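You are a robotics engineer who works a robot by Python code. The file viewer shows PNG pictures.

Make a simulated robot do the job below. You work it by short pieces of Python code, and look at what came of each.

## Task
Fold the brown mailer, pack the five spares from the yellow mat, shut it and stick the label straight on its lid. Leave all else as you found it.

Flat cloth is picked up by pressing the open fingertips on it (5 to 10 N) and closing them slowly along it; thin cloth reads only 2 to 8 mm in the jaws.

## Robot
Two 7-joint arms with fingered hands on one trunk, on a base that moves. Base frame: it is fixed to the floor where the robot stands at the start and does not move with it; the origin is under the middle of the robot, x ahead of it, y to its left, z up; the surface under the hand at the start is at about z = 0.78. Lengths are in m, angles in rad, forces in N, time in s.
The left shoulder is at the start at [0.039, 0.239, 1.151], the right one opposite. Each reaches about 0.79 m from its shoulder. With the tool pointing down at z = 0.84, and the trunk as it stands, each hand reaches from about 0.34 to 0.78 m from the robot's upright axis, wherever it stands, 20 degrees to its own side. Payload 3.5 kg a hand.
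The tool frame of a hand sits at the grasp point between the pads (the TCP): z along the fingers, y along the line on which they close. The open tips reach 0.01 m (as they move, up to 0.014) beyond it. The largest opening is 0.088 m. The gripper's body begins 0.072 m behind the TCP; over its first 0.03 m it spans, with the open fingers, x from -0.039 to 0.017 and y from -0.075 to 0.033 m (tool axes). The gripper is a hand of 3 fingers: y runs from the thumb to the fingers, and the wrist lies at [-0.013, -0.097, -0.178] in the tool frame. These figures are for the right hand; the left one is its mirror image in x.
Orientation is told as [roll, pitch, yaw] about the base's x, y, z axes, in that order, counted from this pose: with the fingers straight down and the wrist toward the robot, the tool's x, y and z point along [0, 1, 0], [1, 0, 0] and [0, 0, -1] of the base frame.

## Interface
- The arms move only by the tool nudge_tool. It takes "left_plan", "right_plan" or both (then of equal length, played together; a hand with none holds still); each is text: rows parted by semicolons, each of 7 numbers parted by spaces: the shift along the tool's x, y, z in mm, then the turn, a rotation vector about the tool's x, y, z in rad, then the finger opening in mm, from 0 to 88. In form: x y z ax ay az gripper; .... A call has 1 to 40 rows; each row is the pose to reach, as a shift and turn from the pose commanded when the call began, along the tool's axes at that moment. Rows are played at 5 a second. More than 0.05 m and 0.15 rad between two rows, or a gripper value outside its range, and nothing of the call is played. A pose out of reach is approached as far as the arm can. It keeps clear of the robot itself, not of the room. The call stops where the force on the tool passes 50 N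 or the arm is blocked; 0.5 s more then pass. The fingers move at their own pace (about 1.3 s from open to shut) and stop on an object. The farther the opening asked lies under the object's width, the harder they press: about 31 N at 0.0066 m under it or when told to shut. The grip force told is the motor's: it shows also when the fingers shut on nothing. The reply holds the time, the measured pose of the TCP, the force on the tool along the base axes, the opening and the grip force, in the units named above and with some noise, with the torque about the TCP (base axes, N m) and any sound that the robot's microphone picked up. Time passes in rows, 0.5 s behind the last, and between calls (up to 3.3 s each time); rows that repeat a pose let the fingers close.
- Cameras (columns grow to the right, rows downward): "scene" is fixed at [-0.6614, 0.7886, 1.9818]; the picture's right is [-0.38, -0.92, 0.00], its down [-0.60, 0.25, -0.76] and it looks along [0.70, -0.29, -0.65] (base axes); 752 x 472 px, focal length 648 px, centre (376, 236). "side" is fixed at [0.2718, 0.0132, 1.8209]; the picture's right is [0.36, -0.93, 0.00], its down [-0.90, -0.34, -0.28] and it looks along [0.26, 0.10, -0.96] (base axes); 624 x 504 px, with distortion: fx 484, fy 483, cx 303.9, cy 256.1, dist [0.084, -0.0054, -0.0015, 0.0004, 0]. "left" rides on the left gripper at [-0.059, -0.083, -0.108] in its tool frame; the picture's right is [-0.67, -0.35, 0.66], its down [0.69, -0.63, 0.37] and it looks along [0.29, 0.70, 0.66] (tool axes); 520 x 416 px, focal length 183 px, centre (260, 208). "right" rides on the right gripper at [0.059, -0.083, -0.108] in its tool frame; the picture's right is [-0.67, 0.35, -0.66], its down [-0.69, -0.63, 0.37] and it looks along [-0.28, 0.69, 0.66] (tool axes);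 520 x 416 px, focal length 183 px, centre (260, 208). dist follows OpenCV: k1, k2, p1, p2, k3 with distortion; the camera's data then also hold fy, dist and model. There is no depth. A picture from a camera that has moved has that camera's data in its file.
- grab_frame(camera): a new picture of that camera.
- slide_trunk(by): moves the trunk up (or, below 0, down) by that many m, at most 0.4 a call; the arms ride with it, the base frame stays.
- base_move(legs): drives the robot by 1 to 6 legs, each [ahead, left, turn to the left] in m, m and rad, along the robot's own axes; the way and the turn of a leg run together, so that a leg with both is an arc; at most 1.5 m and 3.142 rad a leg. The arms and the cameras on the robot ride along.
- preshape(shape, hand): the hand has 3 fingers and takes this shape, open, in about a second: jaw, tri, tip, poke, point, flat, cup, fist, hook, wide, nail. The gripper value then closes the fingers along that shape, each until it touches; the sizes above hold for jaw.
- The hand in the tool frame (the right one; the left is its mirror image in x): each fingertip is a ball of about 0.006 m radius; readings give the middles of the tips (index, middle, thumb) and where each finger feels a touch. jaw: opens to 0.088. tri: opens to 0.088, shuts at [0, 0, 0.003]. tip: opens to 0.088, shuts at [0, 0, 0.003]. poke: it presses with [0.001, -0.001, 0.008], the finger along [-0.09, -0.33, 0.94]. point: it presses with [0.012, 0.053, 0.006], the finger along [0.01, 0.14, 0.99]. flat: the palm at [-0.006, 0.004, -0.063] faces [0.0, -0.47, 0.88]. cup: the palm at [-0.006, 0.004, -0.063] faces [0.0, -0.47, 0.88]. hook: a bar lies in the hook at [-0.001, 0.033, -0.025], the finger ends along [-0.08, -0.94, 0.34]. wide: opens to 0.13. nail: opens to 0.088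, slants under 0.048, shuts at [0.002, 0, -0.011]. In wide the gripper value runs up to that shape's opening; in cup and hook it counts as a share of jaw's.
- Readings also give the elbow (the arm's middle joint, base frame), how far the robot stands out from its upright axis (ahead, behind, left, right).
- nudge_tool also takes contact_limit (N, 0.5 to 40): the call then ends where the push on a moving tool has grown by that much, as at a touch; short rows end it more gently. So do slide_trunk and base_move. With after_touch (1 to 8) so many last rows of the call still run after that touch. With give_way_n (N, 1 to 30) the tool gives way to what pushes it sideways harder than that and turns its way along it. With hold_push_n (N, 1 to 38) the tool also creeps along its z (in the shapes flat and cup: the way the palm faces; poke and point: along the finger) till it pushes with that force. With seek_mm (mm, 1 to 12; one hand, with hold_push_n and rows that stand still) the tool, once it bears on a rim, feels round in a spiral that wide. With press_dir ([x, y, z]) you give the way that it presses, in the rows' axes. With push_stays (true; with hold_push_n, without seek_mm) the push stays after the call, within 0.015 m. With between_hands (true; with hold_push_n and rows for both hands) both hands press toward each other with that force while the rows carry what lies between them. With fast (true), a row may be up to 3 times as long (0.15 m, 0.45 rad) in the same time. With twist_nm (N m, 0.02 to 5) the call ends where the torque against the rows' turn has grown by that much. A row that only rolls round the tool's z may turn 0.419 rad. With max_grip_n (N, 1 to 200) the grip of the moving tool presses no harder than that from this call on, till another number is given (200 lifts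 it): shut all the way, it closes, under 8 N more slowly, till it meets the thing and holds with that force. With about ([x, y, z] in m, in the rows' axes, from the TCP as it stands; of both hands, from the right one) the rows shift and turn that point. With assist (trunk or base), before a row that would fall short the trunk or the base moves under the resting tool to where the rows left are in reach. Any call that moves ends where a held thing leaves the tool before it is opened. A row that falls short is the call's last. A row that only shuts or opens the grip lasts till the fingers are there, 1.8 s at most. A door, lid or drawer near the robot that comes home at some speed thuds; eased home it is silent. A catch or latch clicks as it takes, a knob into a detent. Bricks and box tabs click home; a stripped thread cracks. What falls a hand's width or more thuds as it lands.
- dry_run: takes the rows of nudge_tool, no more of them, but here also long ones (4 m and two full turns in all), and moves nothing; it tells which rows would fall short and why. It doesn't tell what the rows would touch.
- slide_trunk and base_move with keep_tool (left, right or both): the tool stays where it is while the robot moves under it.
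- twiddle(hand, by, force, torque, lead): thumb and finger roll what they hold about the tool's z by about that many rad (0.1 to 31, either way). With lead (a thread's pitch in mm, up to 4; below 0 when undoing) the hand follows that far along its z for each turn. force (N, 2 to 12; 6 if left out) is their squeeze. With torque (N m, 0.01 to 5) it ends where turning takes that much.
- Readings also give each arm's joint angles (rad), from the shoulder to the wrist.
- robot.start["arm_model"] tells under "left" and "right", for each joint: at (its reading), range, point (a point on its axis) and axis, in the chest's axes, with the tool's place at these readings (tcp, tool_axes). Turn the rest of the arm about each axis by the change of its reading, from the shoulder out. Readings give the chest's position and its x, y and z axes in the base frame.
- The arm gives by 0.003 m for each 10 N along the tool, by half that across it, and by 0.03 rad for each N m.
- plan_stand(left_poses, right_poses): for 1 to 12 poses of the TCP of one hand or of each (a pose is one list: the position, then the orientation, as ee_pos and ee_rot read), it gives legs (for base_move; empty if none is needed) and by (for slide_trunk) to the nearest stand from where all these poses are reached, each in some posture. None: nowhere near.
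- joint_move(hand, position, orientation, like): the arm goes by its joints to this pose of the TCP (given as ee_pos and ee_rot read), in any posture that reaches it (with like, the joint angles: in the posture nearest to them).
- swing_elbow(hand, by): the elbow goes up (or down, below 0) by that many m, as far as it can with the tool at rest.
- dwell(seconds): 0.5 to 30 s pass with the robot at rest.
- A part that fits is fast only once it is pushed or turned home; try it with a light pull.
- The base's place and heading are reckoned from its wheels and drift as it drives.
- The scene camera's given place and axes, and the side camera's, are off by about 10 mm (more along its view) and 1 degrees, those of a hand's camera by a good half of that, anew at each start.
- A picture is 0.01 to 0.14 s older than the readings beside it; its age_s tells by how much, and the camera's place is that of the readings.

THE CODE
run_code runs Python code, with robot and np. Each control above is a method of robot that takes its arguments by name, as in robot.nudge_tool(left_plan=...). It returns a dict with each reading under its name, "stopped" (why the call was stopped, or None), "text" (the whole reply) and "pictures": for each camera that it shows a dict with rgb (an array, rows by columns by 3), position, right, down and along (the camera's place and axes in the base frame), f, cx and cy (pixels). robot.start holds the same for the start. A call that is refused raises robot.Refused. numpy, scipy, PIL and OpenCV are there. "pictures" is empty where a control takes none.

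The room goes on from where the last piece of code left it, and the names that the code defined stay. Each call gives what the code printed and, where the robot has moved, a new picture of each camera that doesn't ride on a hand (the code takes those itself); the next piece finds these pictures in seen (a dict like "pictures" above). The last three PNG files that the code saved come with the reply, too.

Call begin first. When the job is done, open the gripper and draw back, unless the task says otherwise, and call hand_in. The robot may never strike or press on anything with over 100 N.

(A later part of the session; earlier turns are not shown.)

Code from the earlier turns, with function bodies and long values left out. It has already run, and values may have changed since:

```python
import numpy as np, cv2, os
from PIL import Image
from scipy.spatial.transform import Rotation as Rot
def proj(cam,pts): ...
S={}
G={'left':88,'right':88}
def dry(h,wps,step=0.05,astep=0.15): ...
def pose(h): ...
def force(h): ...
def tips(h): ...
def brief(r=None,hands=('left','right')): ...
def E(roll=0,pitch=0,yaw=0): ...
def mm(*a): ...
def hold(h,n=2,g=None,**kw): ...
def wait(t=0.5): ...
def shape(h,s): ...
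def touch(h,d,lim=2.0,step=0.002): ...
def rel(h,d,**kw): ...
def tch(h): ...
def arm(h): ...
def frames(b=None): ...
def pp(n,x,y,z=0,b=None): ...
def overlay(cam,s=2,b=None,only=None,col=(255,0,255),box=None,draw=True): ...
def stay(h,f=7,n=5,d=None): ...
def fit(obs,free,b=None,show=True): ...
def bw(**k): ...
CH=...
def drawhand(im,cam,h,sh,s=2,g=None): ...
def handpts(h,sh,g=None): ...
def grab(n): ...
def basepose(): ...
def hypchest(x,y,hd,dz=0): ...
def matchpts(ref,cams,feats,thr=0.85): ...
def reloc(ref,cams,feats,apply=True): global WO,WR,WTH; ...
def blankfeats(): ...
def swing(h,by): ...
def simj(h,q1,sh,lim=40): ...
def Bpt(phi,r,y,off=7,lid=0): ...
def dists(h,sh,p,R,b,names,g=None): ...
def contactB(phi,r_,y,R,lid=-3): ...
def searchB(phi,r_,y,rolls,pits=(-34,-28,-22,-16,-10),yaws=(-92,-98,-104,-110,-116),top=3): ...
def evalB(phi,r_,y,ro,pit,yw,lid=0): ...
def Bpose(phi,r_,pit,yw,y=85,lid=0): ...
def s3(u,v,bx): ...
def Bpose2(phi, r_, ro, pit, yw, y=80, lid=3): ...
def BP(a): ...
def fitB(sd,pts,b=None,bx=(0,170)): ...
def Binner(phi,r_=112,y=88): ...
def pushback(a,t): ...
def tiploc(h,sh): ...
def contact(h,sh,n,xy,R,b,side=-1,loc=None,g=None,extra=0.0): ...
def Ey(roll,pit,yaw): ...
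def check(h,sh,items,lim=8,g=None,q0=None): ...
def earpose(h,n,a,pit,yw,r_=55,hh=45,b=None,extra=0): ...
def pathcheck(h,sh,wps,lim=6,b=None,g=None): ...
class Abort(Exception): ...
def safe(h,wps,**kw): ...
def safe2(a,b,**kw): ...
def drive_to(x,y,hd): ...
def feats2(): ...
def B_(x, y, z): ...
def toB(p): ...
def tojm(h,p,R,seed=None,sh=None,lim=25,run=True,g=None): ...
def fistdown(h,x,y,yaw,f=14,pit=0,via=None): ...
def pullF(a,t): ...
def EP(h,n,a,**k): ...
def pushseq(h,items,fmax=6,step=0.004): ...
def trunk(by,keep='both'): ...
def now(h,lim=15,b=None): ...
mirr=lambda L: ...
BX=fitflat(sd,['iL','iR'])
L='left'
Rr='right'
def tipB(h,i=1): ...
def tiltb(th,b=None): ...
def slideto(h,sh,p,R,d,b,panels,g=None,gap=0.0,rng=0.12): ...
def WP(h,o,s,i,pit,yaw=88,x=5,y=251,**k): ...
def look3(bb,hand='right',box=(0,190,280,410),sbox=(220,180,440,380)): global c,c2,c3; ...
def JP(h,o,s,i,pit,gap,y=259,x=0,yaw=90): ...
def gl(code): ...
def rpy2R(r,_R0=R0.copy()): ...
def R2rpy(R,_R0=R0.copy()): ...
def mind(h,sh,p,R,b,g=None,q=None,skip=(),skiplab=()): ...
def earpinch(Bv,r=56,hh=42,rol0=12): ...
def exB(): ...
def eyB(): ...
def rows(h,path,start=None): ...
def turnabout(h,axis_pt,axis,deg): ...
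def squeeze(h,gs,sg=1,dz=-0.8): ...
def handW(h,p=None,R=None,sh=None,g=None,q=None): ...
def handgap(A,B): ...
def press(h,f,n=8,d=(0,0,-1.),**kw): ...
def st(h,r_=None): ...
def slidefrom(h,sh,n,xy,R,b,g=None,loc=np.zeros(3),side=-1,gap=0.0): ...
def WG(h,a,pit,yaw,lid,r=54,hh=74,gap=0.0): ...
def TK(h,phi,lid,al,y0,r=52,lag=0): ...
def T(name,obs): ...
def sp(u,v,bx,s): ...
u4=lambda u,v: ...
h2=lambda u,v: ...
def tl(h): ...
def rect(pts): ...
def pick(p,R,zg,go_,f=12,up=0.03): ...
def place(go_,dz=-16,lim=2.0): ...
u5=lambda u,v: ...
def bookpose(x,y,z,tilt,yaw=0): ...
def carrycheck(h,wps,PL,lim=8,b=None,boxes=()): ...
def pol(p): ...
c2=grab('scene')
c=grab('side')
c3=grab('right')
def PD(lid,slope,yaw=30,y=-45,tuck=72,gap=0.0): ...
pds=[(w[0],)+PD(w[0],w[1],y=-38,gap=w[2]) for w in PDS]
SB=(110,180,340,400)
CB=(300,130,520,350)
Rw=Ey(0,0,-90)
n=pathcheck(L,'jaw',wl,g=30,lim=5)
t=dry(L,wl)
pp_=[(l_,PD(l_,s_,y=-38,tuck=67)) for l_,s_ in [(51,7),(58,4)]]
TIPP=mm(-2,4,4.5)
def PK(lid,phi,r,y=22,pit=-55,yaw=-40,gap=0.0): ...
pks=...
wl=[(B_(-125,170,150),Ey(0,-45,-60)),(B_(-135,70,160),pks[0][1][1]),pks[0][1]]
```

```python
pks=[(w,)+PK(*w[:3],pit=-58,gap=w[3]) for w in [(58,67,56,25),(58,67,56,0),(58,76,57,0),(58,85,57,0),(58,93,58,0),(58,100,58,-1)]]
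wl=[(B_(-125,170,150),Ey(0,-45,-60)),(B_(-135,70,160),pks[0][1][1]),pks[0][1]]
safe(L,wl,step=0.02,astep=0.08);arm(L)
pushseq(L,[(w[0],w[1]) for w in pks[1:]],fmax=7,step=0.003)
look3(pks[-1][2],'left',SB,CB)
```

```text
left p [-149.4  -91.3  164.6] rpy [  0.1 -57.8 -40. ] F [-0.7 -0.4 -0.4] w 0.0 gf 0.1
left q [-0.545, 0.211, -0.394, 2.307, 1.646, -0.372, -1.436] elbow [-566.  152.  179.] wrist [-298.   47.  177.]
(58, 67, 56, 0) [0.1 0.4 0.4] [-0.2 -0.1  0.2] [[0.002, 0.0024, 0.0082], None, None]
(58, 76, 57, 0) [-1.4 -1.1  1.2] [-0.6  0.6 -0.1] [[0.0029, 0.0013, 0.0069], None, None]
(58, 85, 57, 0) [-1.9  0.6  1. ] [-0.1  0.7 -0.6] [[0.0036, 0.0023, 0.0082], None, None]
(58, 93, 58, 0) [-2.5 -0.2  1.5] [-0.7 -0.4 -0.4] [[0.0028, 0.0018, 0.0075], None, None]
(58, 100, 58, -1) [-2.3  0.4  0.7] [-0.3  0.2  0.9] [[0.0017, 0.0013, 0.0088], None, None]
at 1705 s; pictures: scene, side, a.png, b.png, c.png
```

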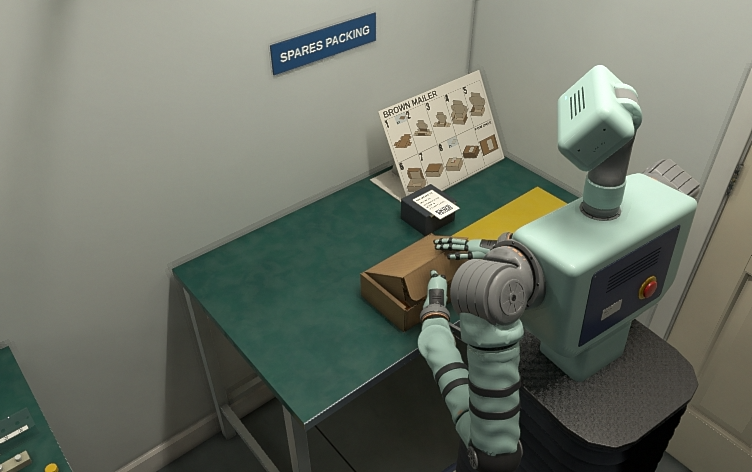

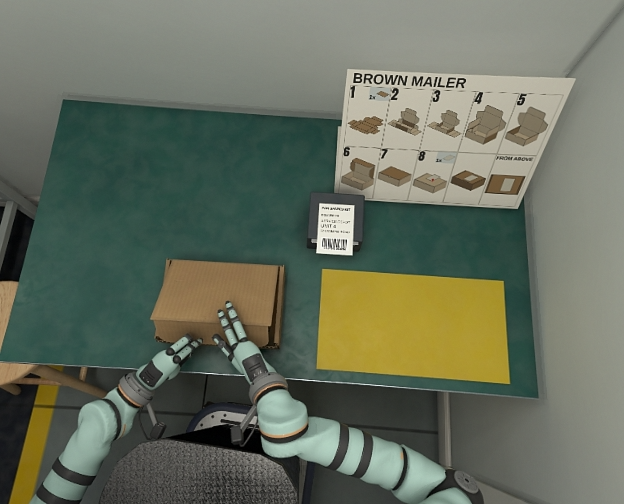

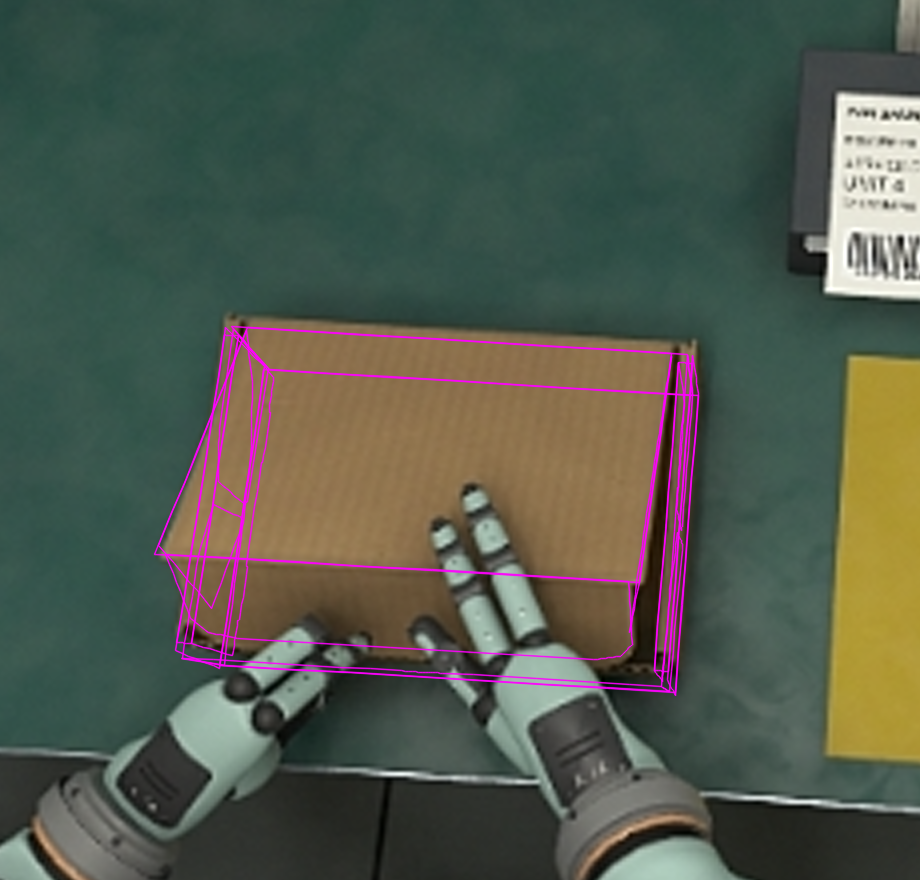

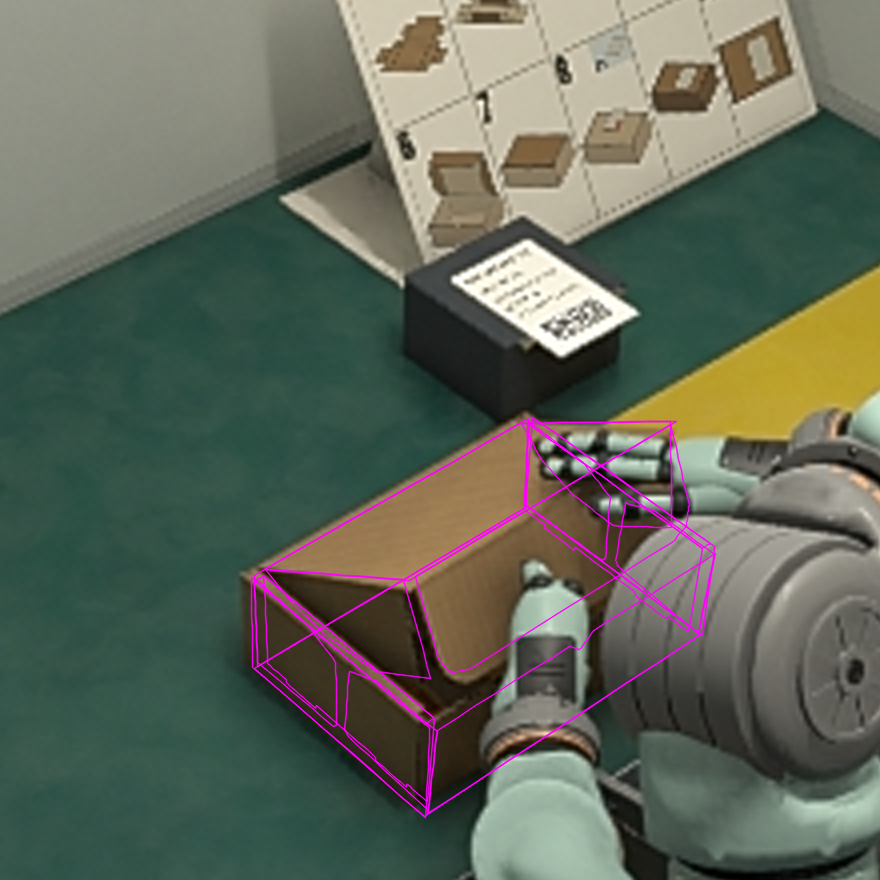

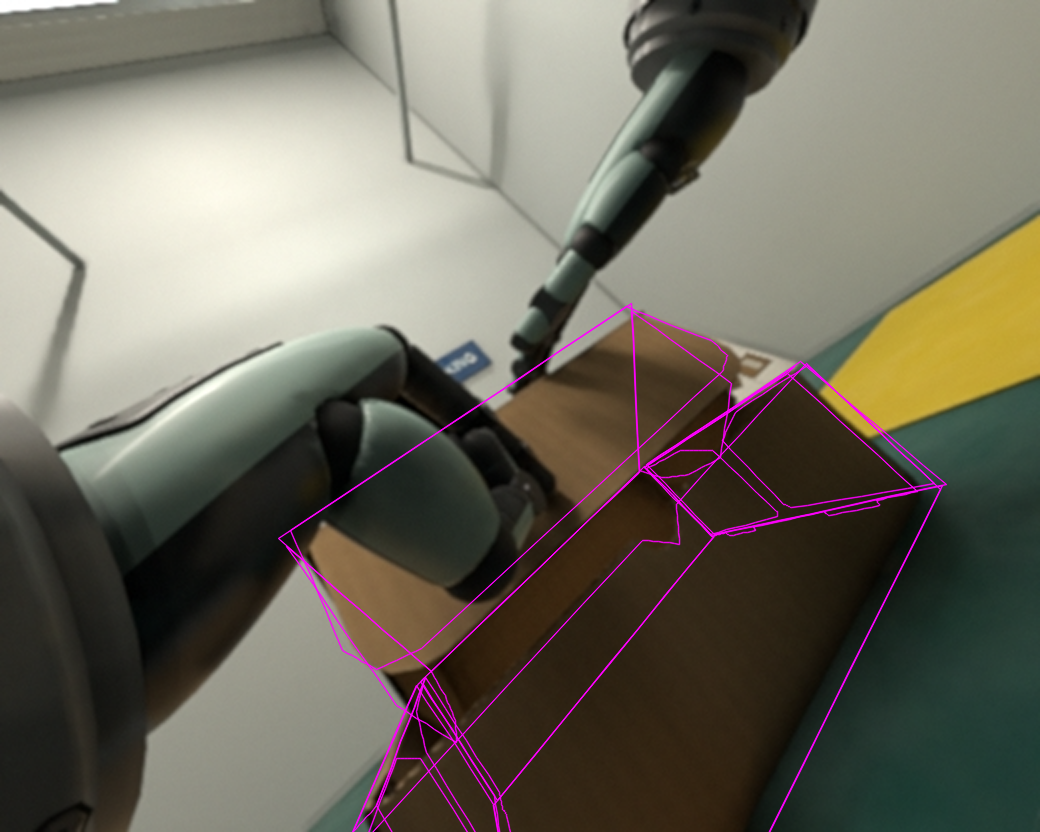

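```python
ua=lambda u,v:sp(u,v,SB[:2],4);ub=lambda u,v:sp(u,v,CB[:2],4)
Fr0=frames(bw(lid=58,tuck=67))
obs=[(c,'oL',(83,200),np.array(proj(c,pp('oL',83,200))[0])+np.array([2.5,-11])/4),(c,'oR',(83,-200),np.array(proj(c,pp('oR',83,-200))[0])+np.array([3.5,-12.5])/4),
 (c,'lid',(319.5,110),ua(163,549)),(c,'lid',(319.5,-110),ua(643,578)),(c2,'lid',(319.5,110),ub(410,587)),(c2,'tuck',(391.5,86),ub(470,680)),(c2,'tuck',(375,105),ub(441,664))]
b=fit(obs,['x','y','yaw','lid','tuck'],bw(lid=61,tuck=92))
tipw=tips(L)[0];Rn,t=frames(b)['tuck'];print('tip in tuck',np.round((tipw-t)@Rn*1000-np.array([319.5,0,0]),1))
Image.fromarray(overlay(c,4,b=b,box=SB)).save('a.png');Image.fromarray(overlay(c2,4,b=b,box=CB)).save('b.png');Image.fromarray(overlay(c3,2,b=b)).save('c.png')
```

```text
{'x': -23.6, 'y': -119.6, 'yaw': 0.4, 'lid': 61.1, 'tuck': 93.9} res [ 0.2 -0.2 -0.2 -0.2 -0.1  0.7  0.1  0.2 -0.6 -0.2  0.4 -1.  -0.2  0.6]
tip in tuck [ 56.4  24.1 -12.8]
at 1705 s; pictures: a.png, b.png, c.png
```

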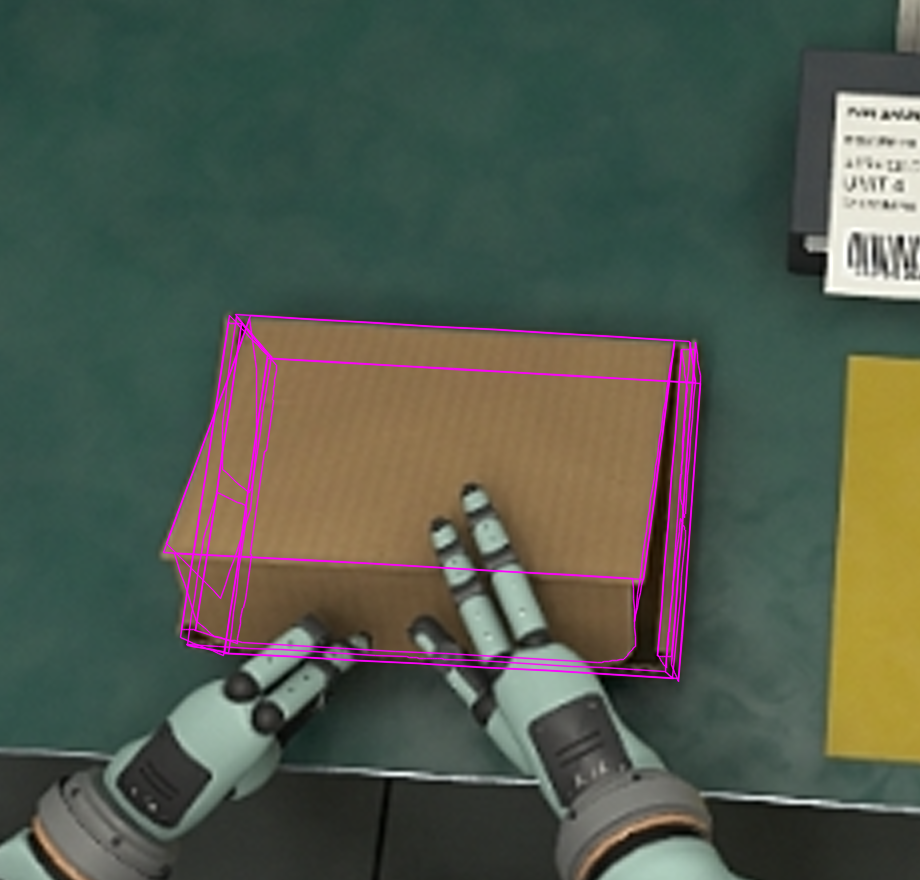

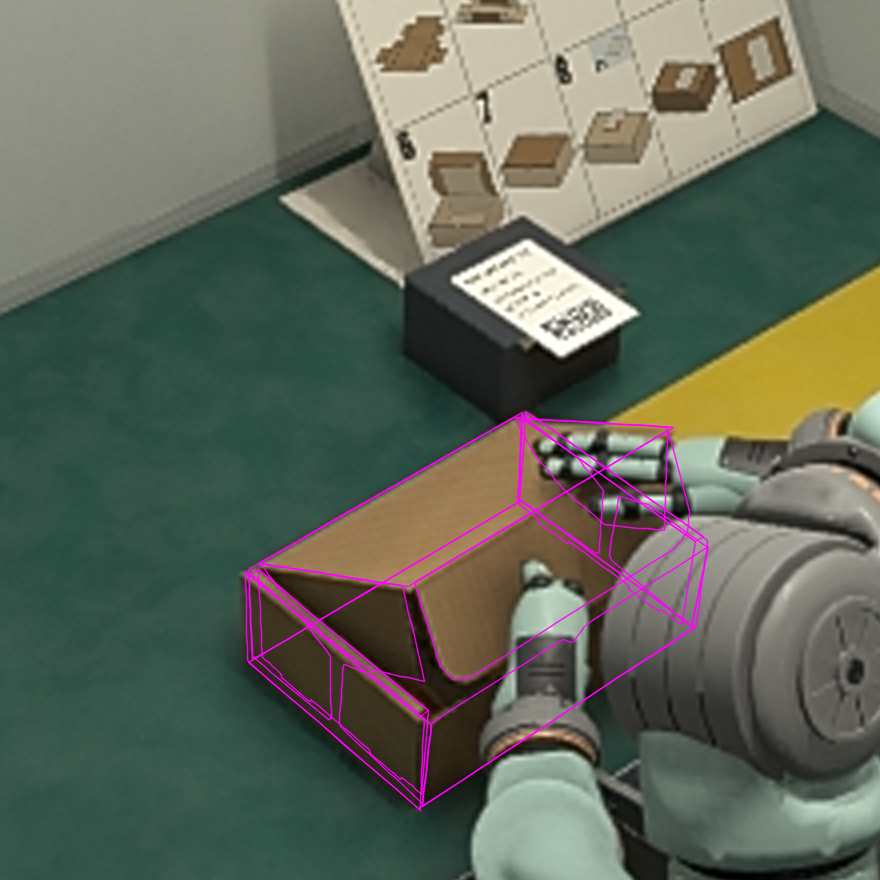

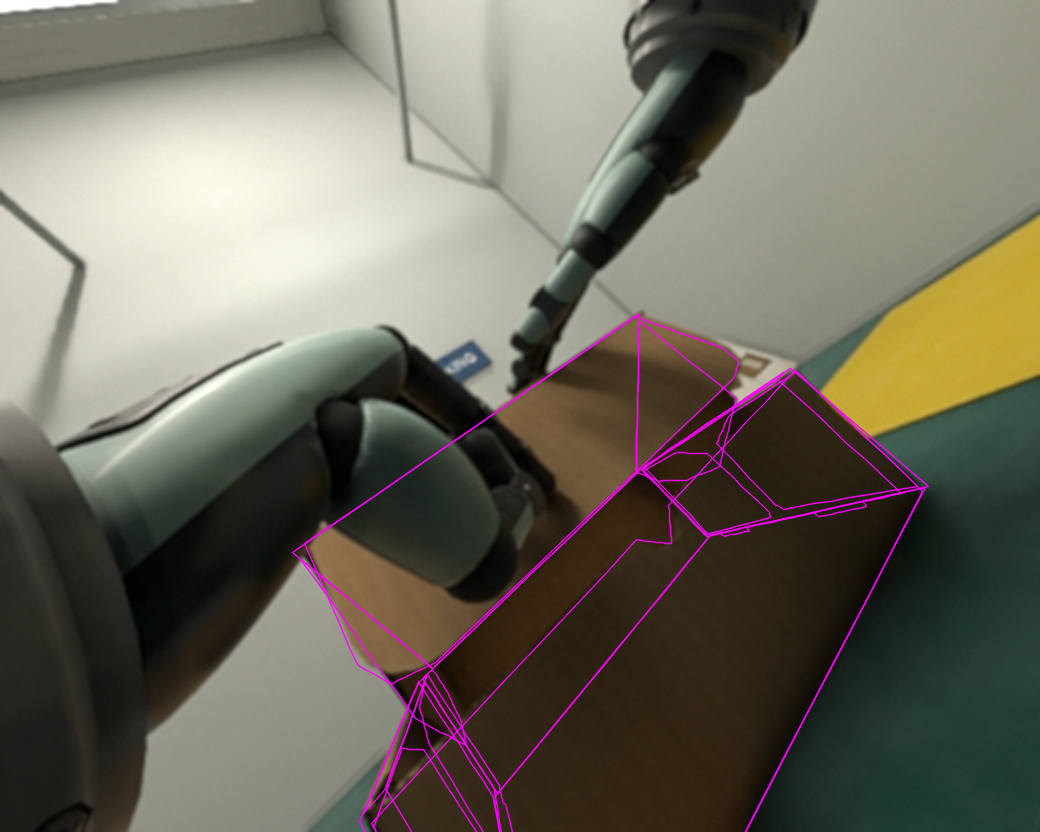

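```python
BX.update({k:b[k] for k in ('x','y','yaw','lid')},tuck=91)
def PT(d,y,slope,yaw,gap,b=None):
    Rn,t=frames(b)['lid'];R=Rot.from_euler('z',BX['yaw'],degrees=True).as_matrix()@Rot.from_euler('y',slope,degrees=True).as_matrix()@E(0,-28,yaw)
    return t+Rn@mm(160.5+d,y,-(1.5+6.5+gap))-R@mm(-9.6,84.5,-11.4),R
p,R=pose(Rr)
wps=[(p+mm(0,0,25),R),PT(45,-15,36,35,45),PT(22,-5,44,35,10)]
n=pathcheck(Rr,'flat',wps[0:],lim=4);t=dry(Rr,wps);print(t[:100],handgap(handW(L),handW(Rr,*wps[-1],'flat')));assert 'every row' in t
safe(Rr,wps,step=0.012,astep=0.06);print(np.round(force(L),1),tch(L));wait(0.5)
Rn,t=frames()['lid'];print(np.round((tips(Rr)-t)@Rn*1000-np.array([160.5,0,0]),1))
r=touch(Rr,mm(-3,0,-16),1.5,0.001);print(r['stopped'] and 'touch',np.round((tips(Rr)-t)@Rn*1000-np.array([160.5,0,0]),1),tch(Rr))
r=stay(Rr,4.5,n=6,d=(-0.2,0,-0.98));print(np.round(force(Rr),1),np.round(force(L),1),tch(Rr),tch(L))
look3(BX,'left',SB,CB)
```

```text
every row is in reach
right fingertips at the last pose, as now bent (base frame): [[0.458, 0.262, 0 (110, 'middle0', 'thumb1')
right p [ -28.6 -156.   115.3] rpy [23.7  9.6 31.8] F [0.2 0.1 0.5] w 0.0002 gf 0.0
[-1.3  0.7  0.7] [[0.0022, -0.0056, 0.0065], None, None]
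[[ 37.5   8.1 -29. ]
 [ 20.1  -2.8 -24.8]
 [ 82.4   5.2 -40. ]]
None [[ 32.1   8.5 -13. ]
 [ 14.7  -2.4  -8.8]
 [ 77.1   5.6 -23.9]] None
[ 1.8 -0.6  3.9] [-2.8  0.3  0.6] [None, [-0.009, 0.0891, -0.0134], None] [[0.0012, -0.006, 0.0062], None, None]
at 1715 s; pictures: scene, side, a.png, b.png, c.png
```

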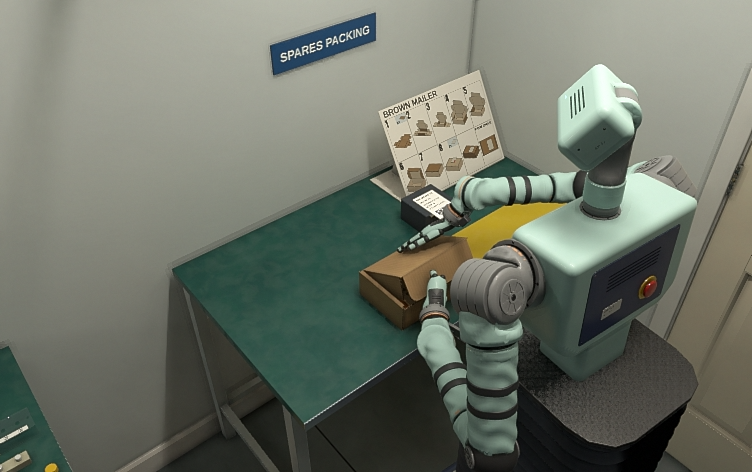

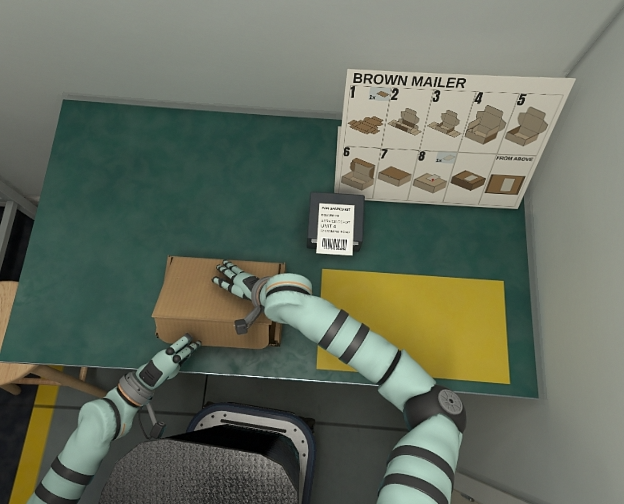

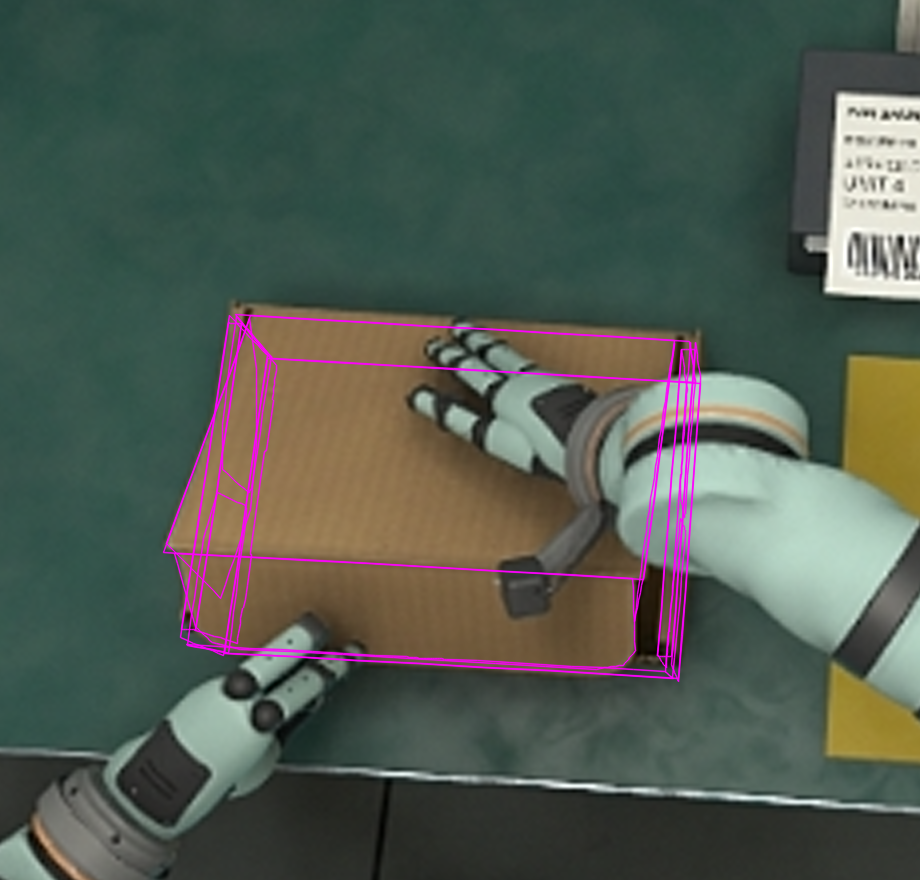

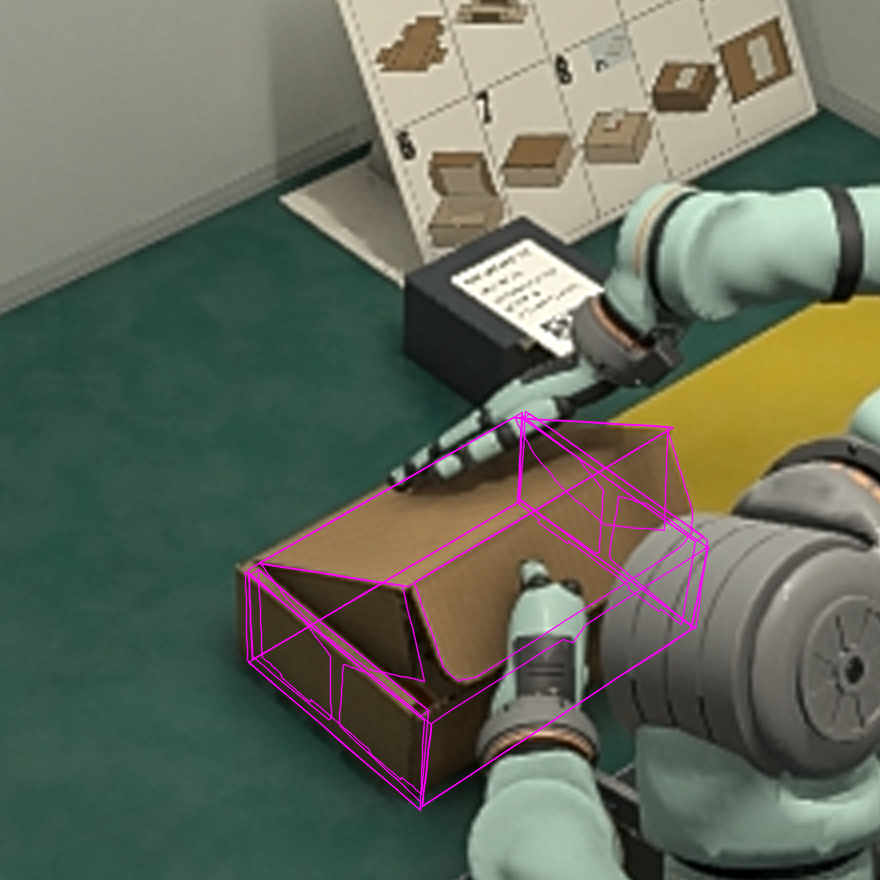

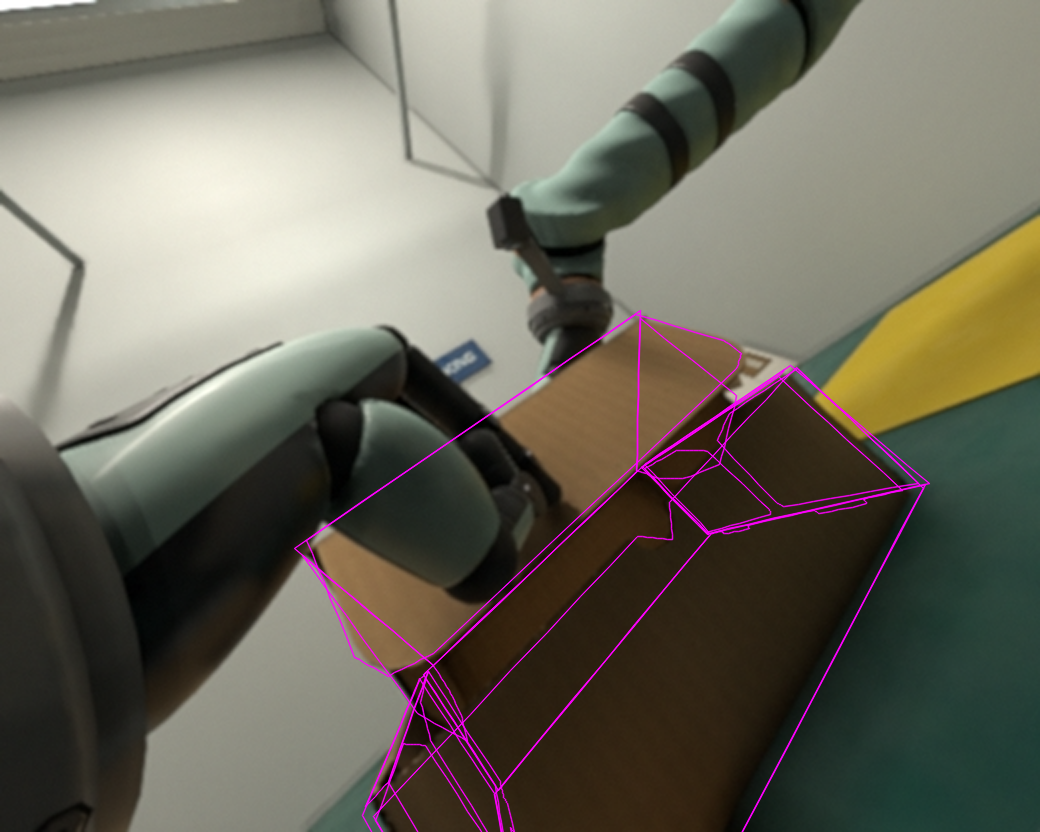

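```python
obs=[(c,'oL',(83,200),np.array(proj(c,pp('oL',83,200))[0])+np.array([1,-12])/4),(c,'oR',(83,-200),np.array(proj(c,pp('oR',83,-200))[0])+np.array([3,-8])/4),
 (c,'lid',(319.5,110),ua(166,546)),(c,'lid',(319.5,-110),ua(645,573)),(c2,'lid',(319.5,110),ub(408,586)),(c2,'tuck',(391.5,86),ub(470,679)),(c2,'tuck',(375,105),ub(441,663))]
b=fit(obs,['x','y','yaw','lid','tuck'],bw(lid=62,tuck=88))
def intuck(b): Rn,t=frames(b)['tuck'];return np.round((tips(L)[0]-t)@Rn*1000-np.array([319.5,0,0]),1)
print(intuck(b),tl(L).tolist());BX.update(b)
def tipgap(b):
    Fr=frames(b);a=Fr['tuck'][1]+Fr['tuck'][0]@mm(391.5,40,0);f=Fr['F'][1]+Fr['F'][0]@mm(-159,40,0);return np.round((a-f)*1000,1)
print(tipgap(b))
Image.fromarray(overlay(c2,8,b=b,box=(380,240,470,340))).save('b.png');Image.fromarray(overlay(c3,2,b=b)).save('c.png')
```

```text
{'x': -18.8, 'y': -120.2, 'yaw': 0.3, 'lid': 62.3, 'tuck': 90.5} res [ 0.5  0.8 -0.2 -0.2  0.3 -0.   0.2  0.  -0.9 -0.   0.3 -0.6 -0.4  0.9]
[ 60.5  28.1 -16.5] [[-3.0, -5.6, -0.1], [8.7, -2.8, -40.1], [-4.2, -2.3, -35.4]]
[-3.6 -0.  16.1]
at 1715 s; pictures: b.png, c.png
```

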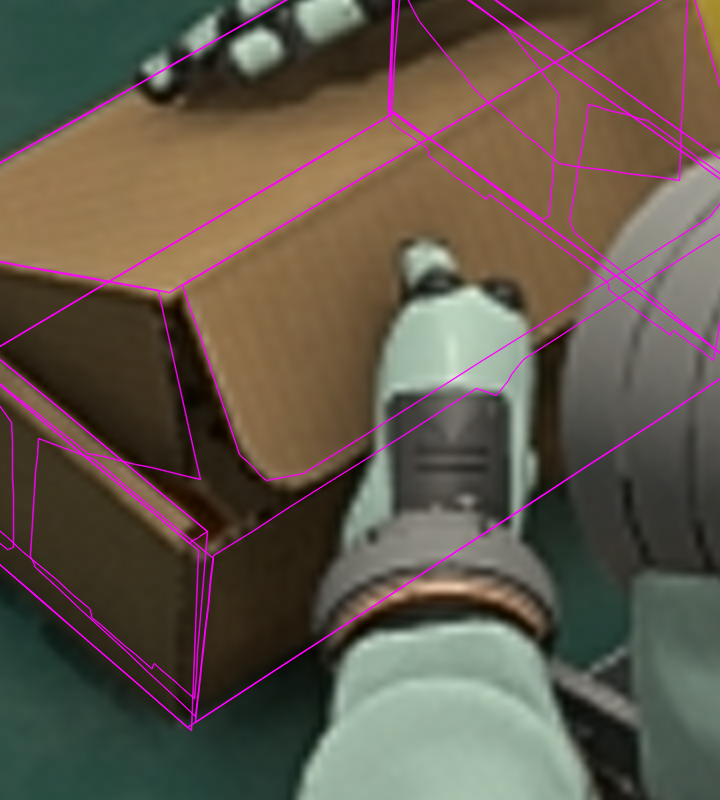

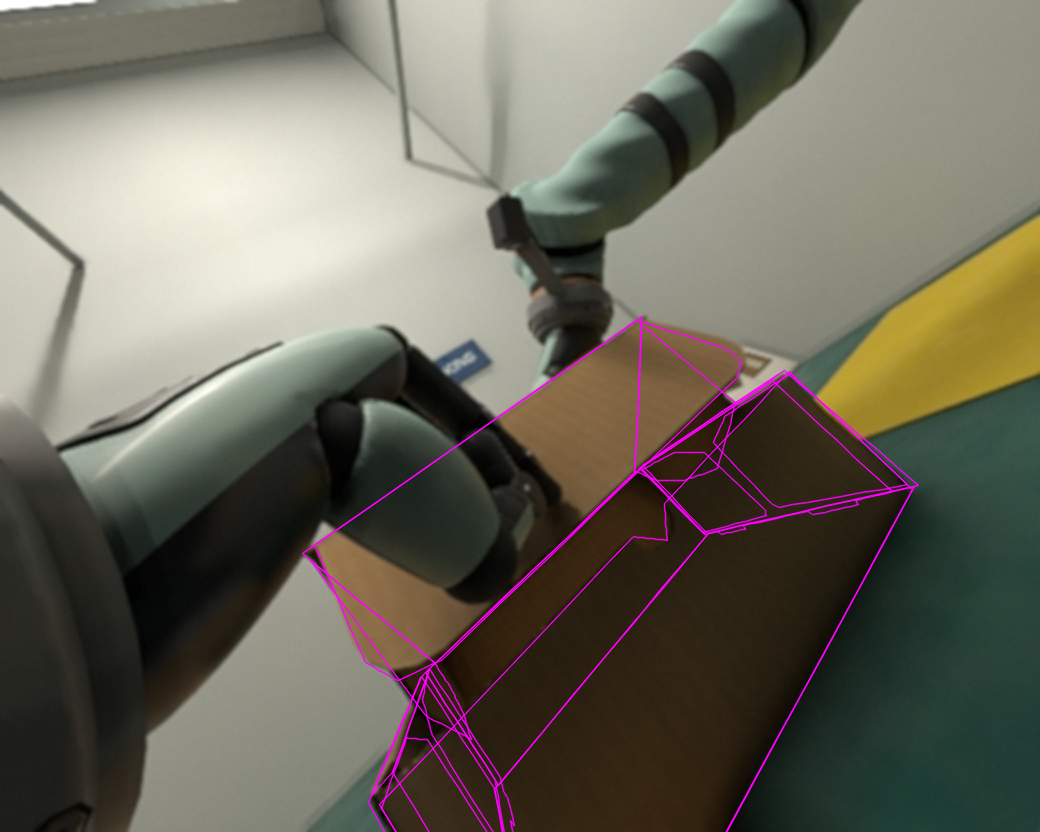

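```python
for d in (mm(5.5,0,-2),mm(5.5,0,-1.5)):
    r=rel(L,d,step=0.0015,quiet=True);print(np.round(force(L),1),np.round(force(Rr),1),tl(L)[0],tch(L),np.round(tips(L)[0]*1000,1))
b=bw(tuck=99)
look3(b,'left',SB,CB);Image.fromarray(overlay(c2,8,b=b,box=(380,240,470,340))).save('b.png');print(intuck(b))
```

```text
[-1.9  0.5  0.5] [2.8 0.8 3.7] [-3.  -5.6 -0.1] [[0.0013, -0.0055, 0.0055], None, None] [-110.7  -93.2  110.5]
[-1.6 -1.1  0.9] [ 2.6 -0.2  4.4] [-2.3 -7.8 -2.6] [[0.0008, -0.0079, 0.0043], None, None] [-108.4  -91.   108.5]
[ 58.4  29.8 -15. ]
at 1717 s; pictures: scene, side, a.png, c.png, b.png
```

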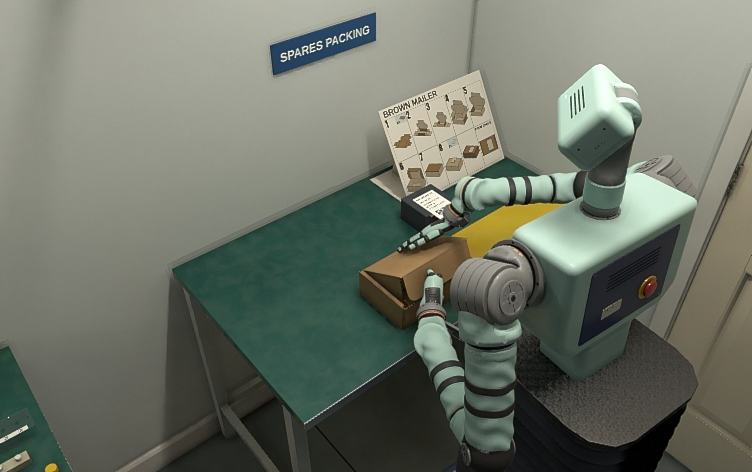

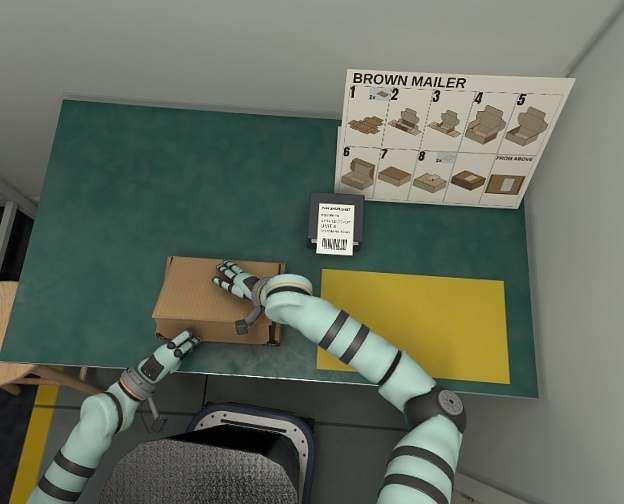

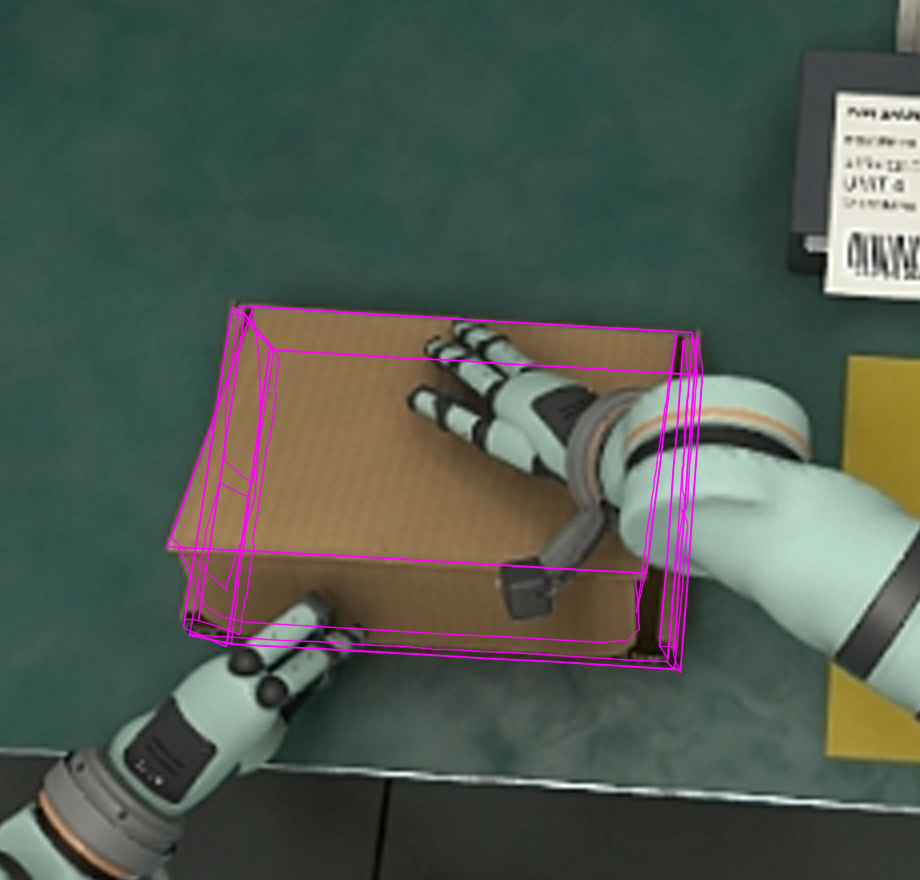

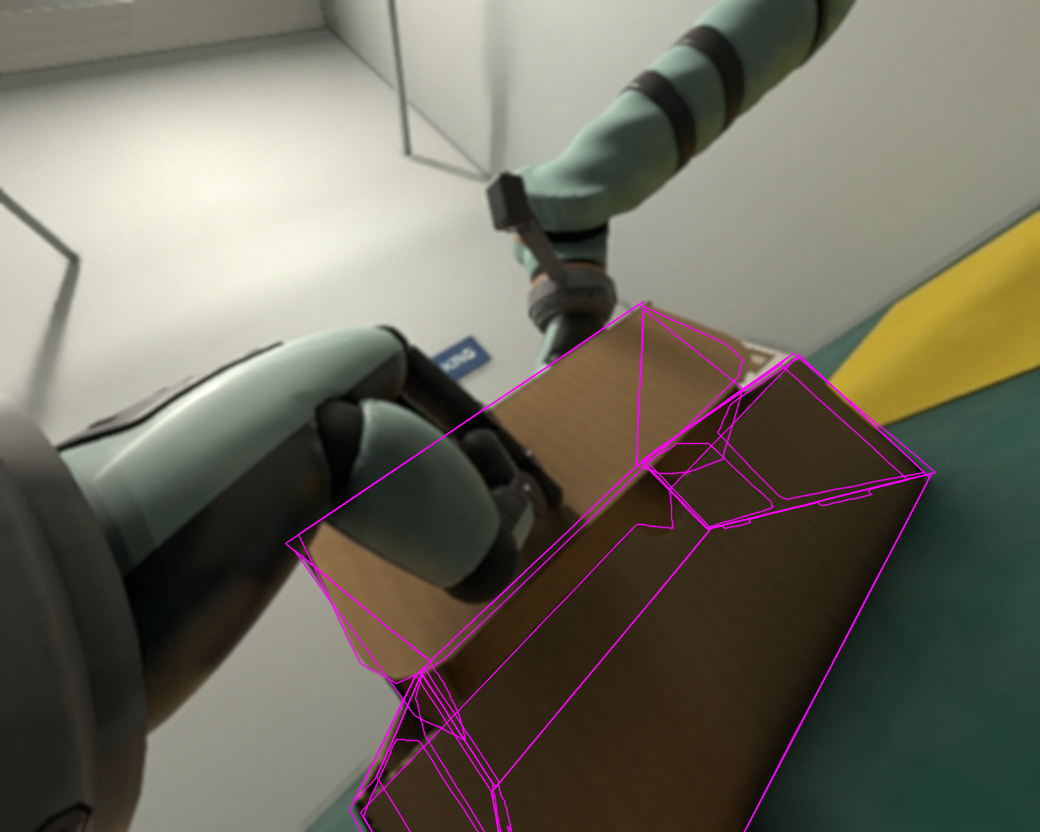

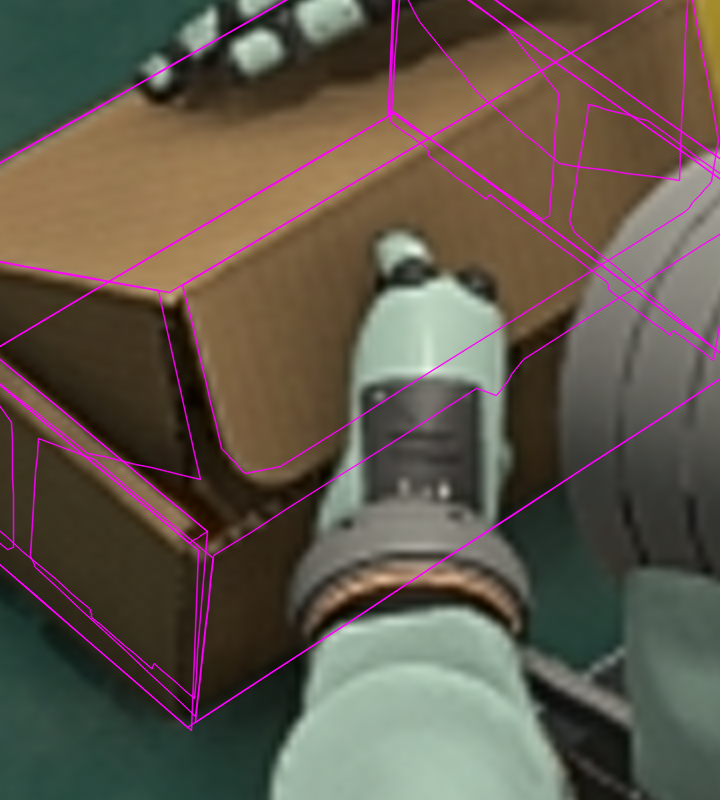

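```python
for d in (mm(3.5,0,0),mm(3.5,0,0)):
    r=rel(L,d,step=0.0015,quiet=True);print(np.round(force(L),1),np.round(force(Rr),1),tl(L)[0],tch(L),np.round(tips(L)[0]*1000,1))
b=bw(tuck=99,lid=63)
look3(b,'left',SB,CB);Image.fromarray(overlay(c2,8,b=b,box=(380,240,470,340))).save('b.png');print(intuck(b))
Image.fromarray(np.vstack([overlay(c,8,b=b,box=(145,305,290,360),draw=False),overlay(c,8,b=b,box=(145,305,290,360),only=('F','tuck'))])).save('a.png')
```

```text
[-0.9 -0.6  1.1] [ 2.9 -0.5  5.5] [-4.7 -8.5 -2.7] [[0.0, -0.0088, 0.0039], None, None] [-107.5  -91.9  106.2]
[-2.8  1.3  0.9] [3.9 1.3 3.3] [-2.9 -6.4 -0.9] [[0.0008, -0.0066, 0.0051], None, None] [-100.1  -91.3  110. ]
[52.  29.4 -8.1]
at 1719 s; pictures: scene, side, c.png, b.png, a.png
```

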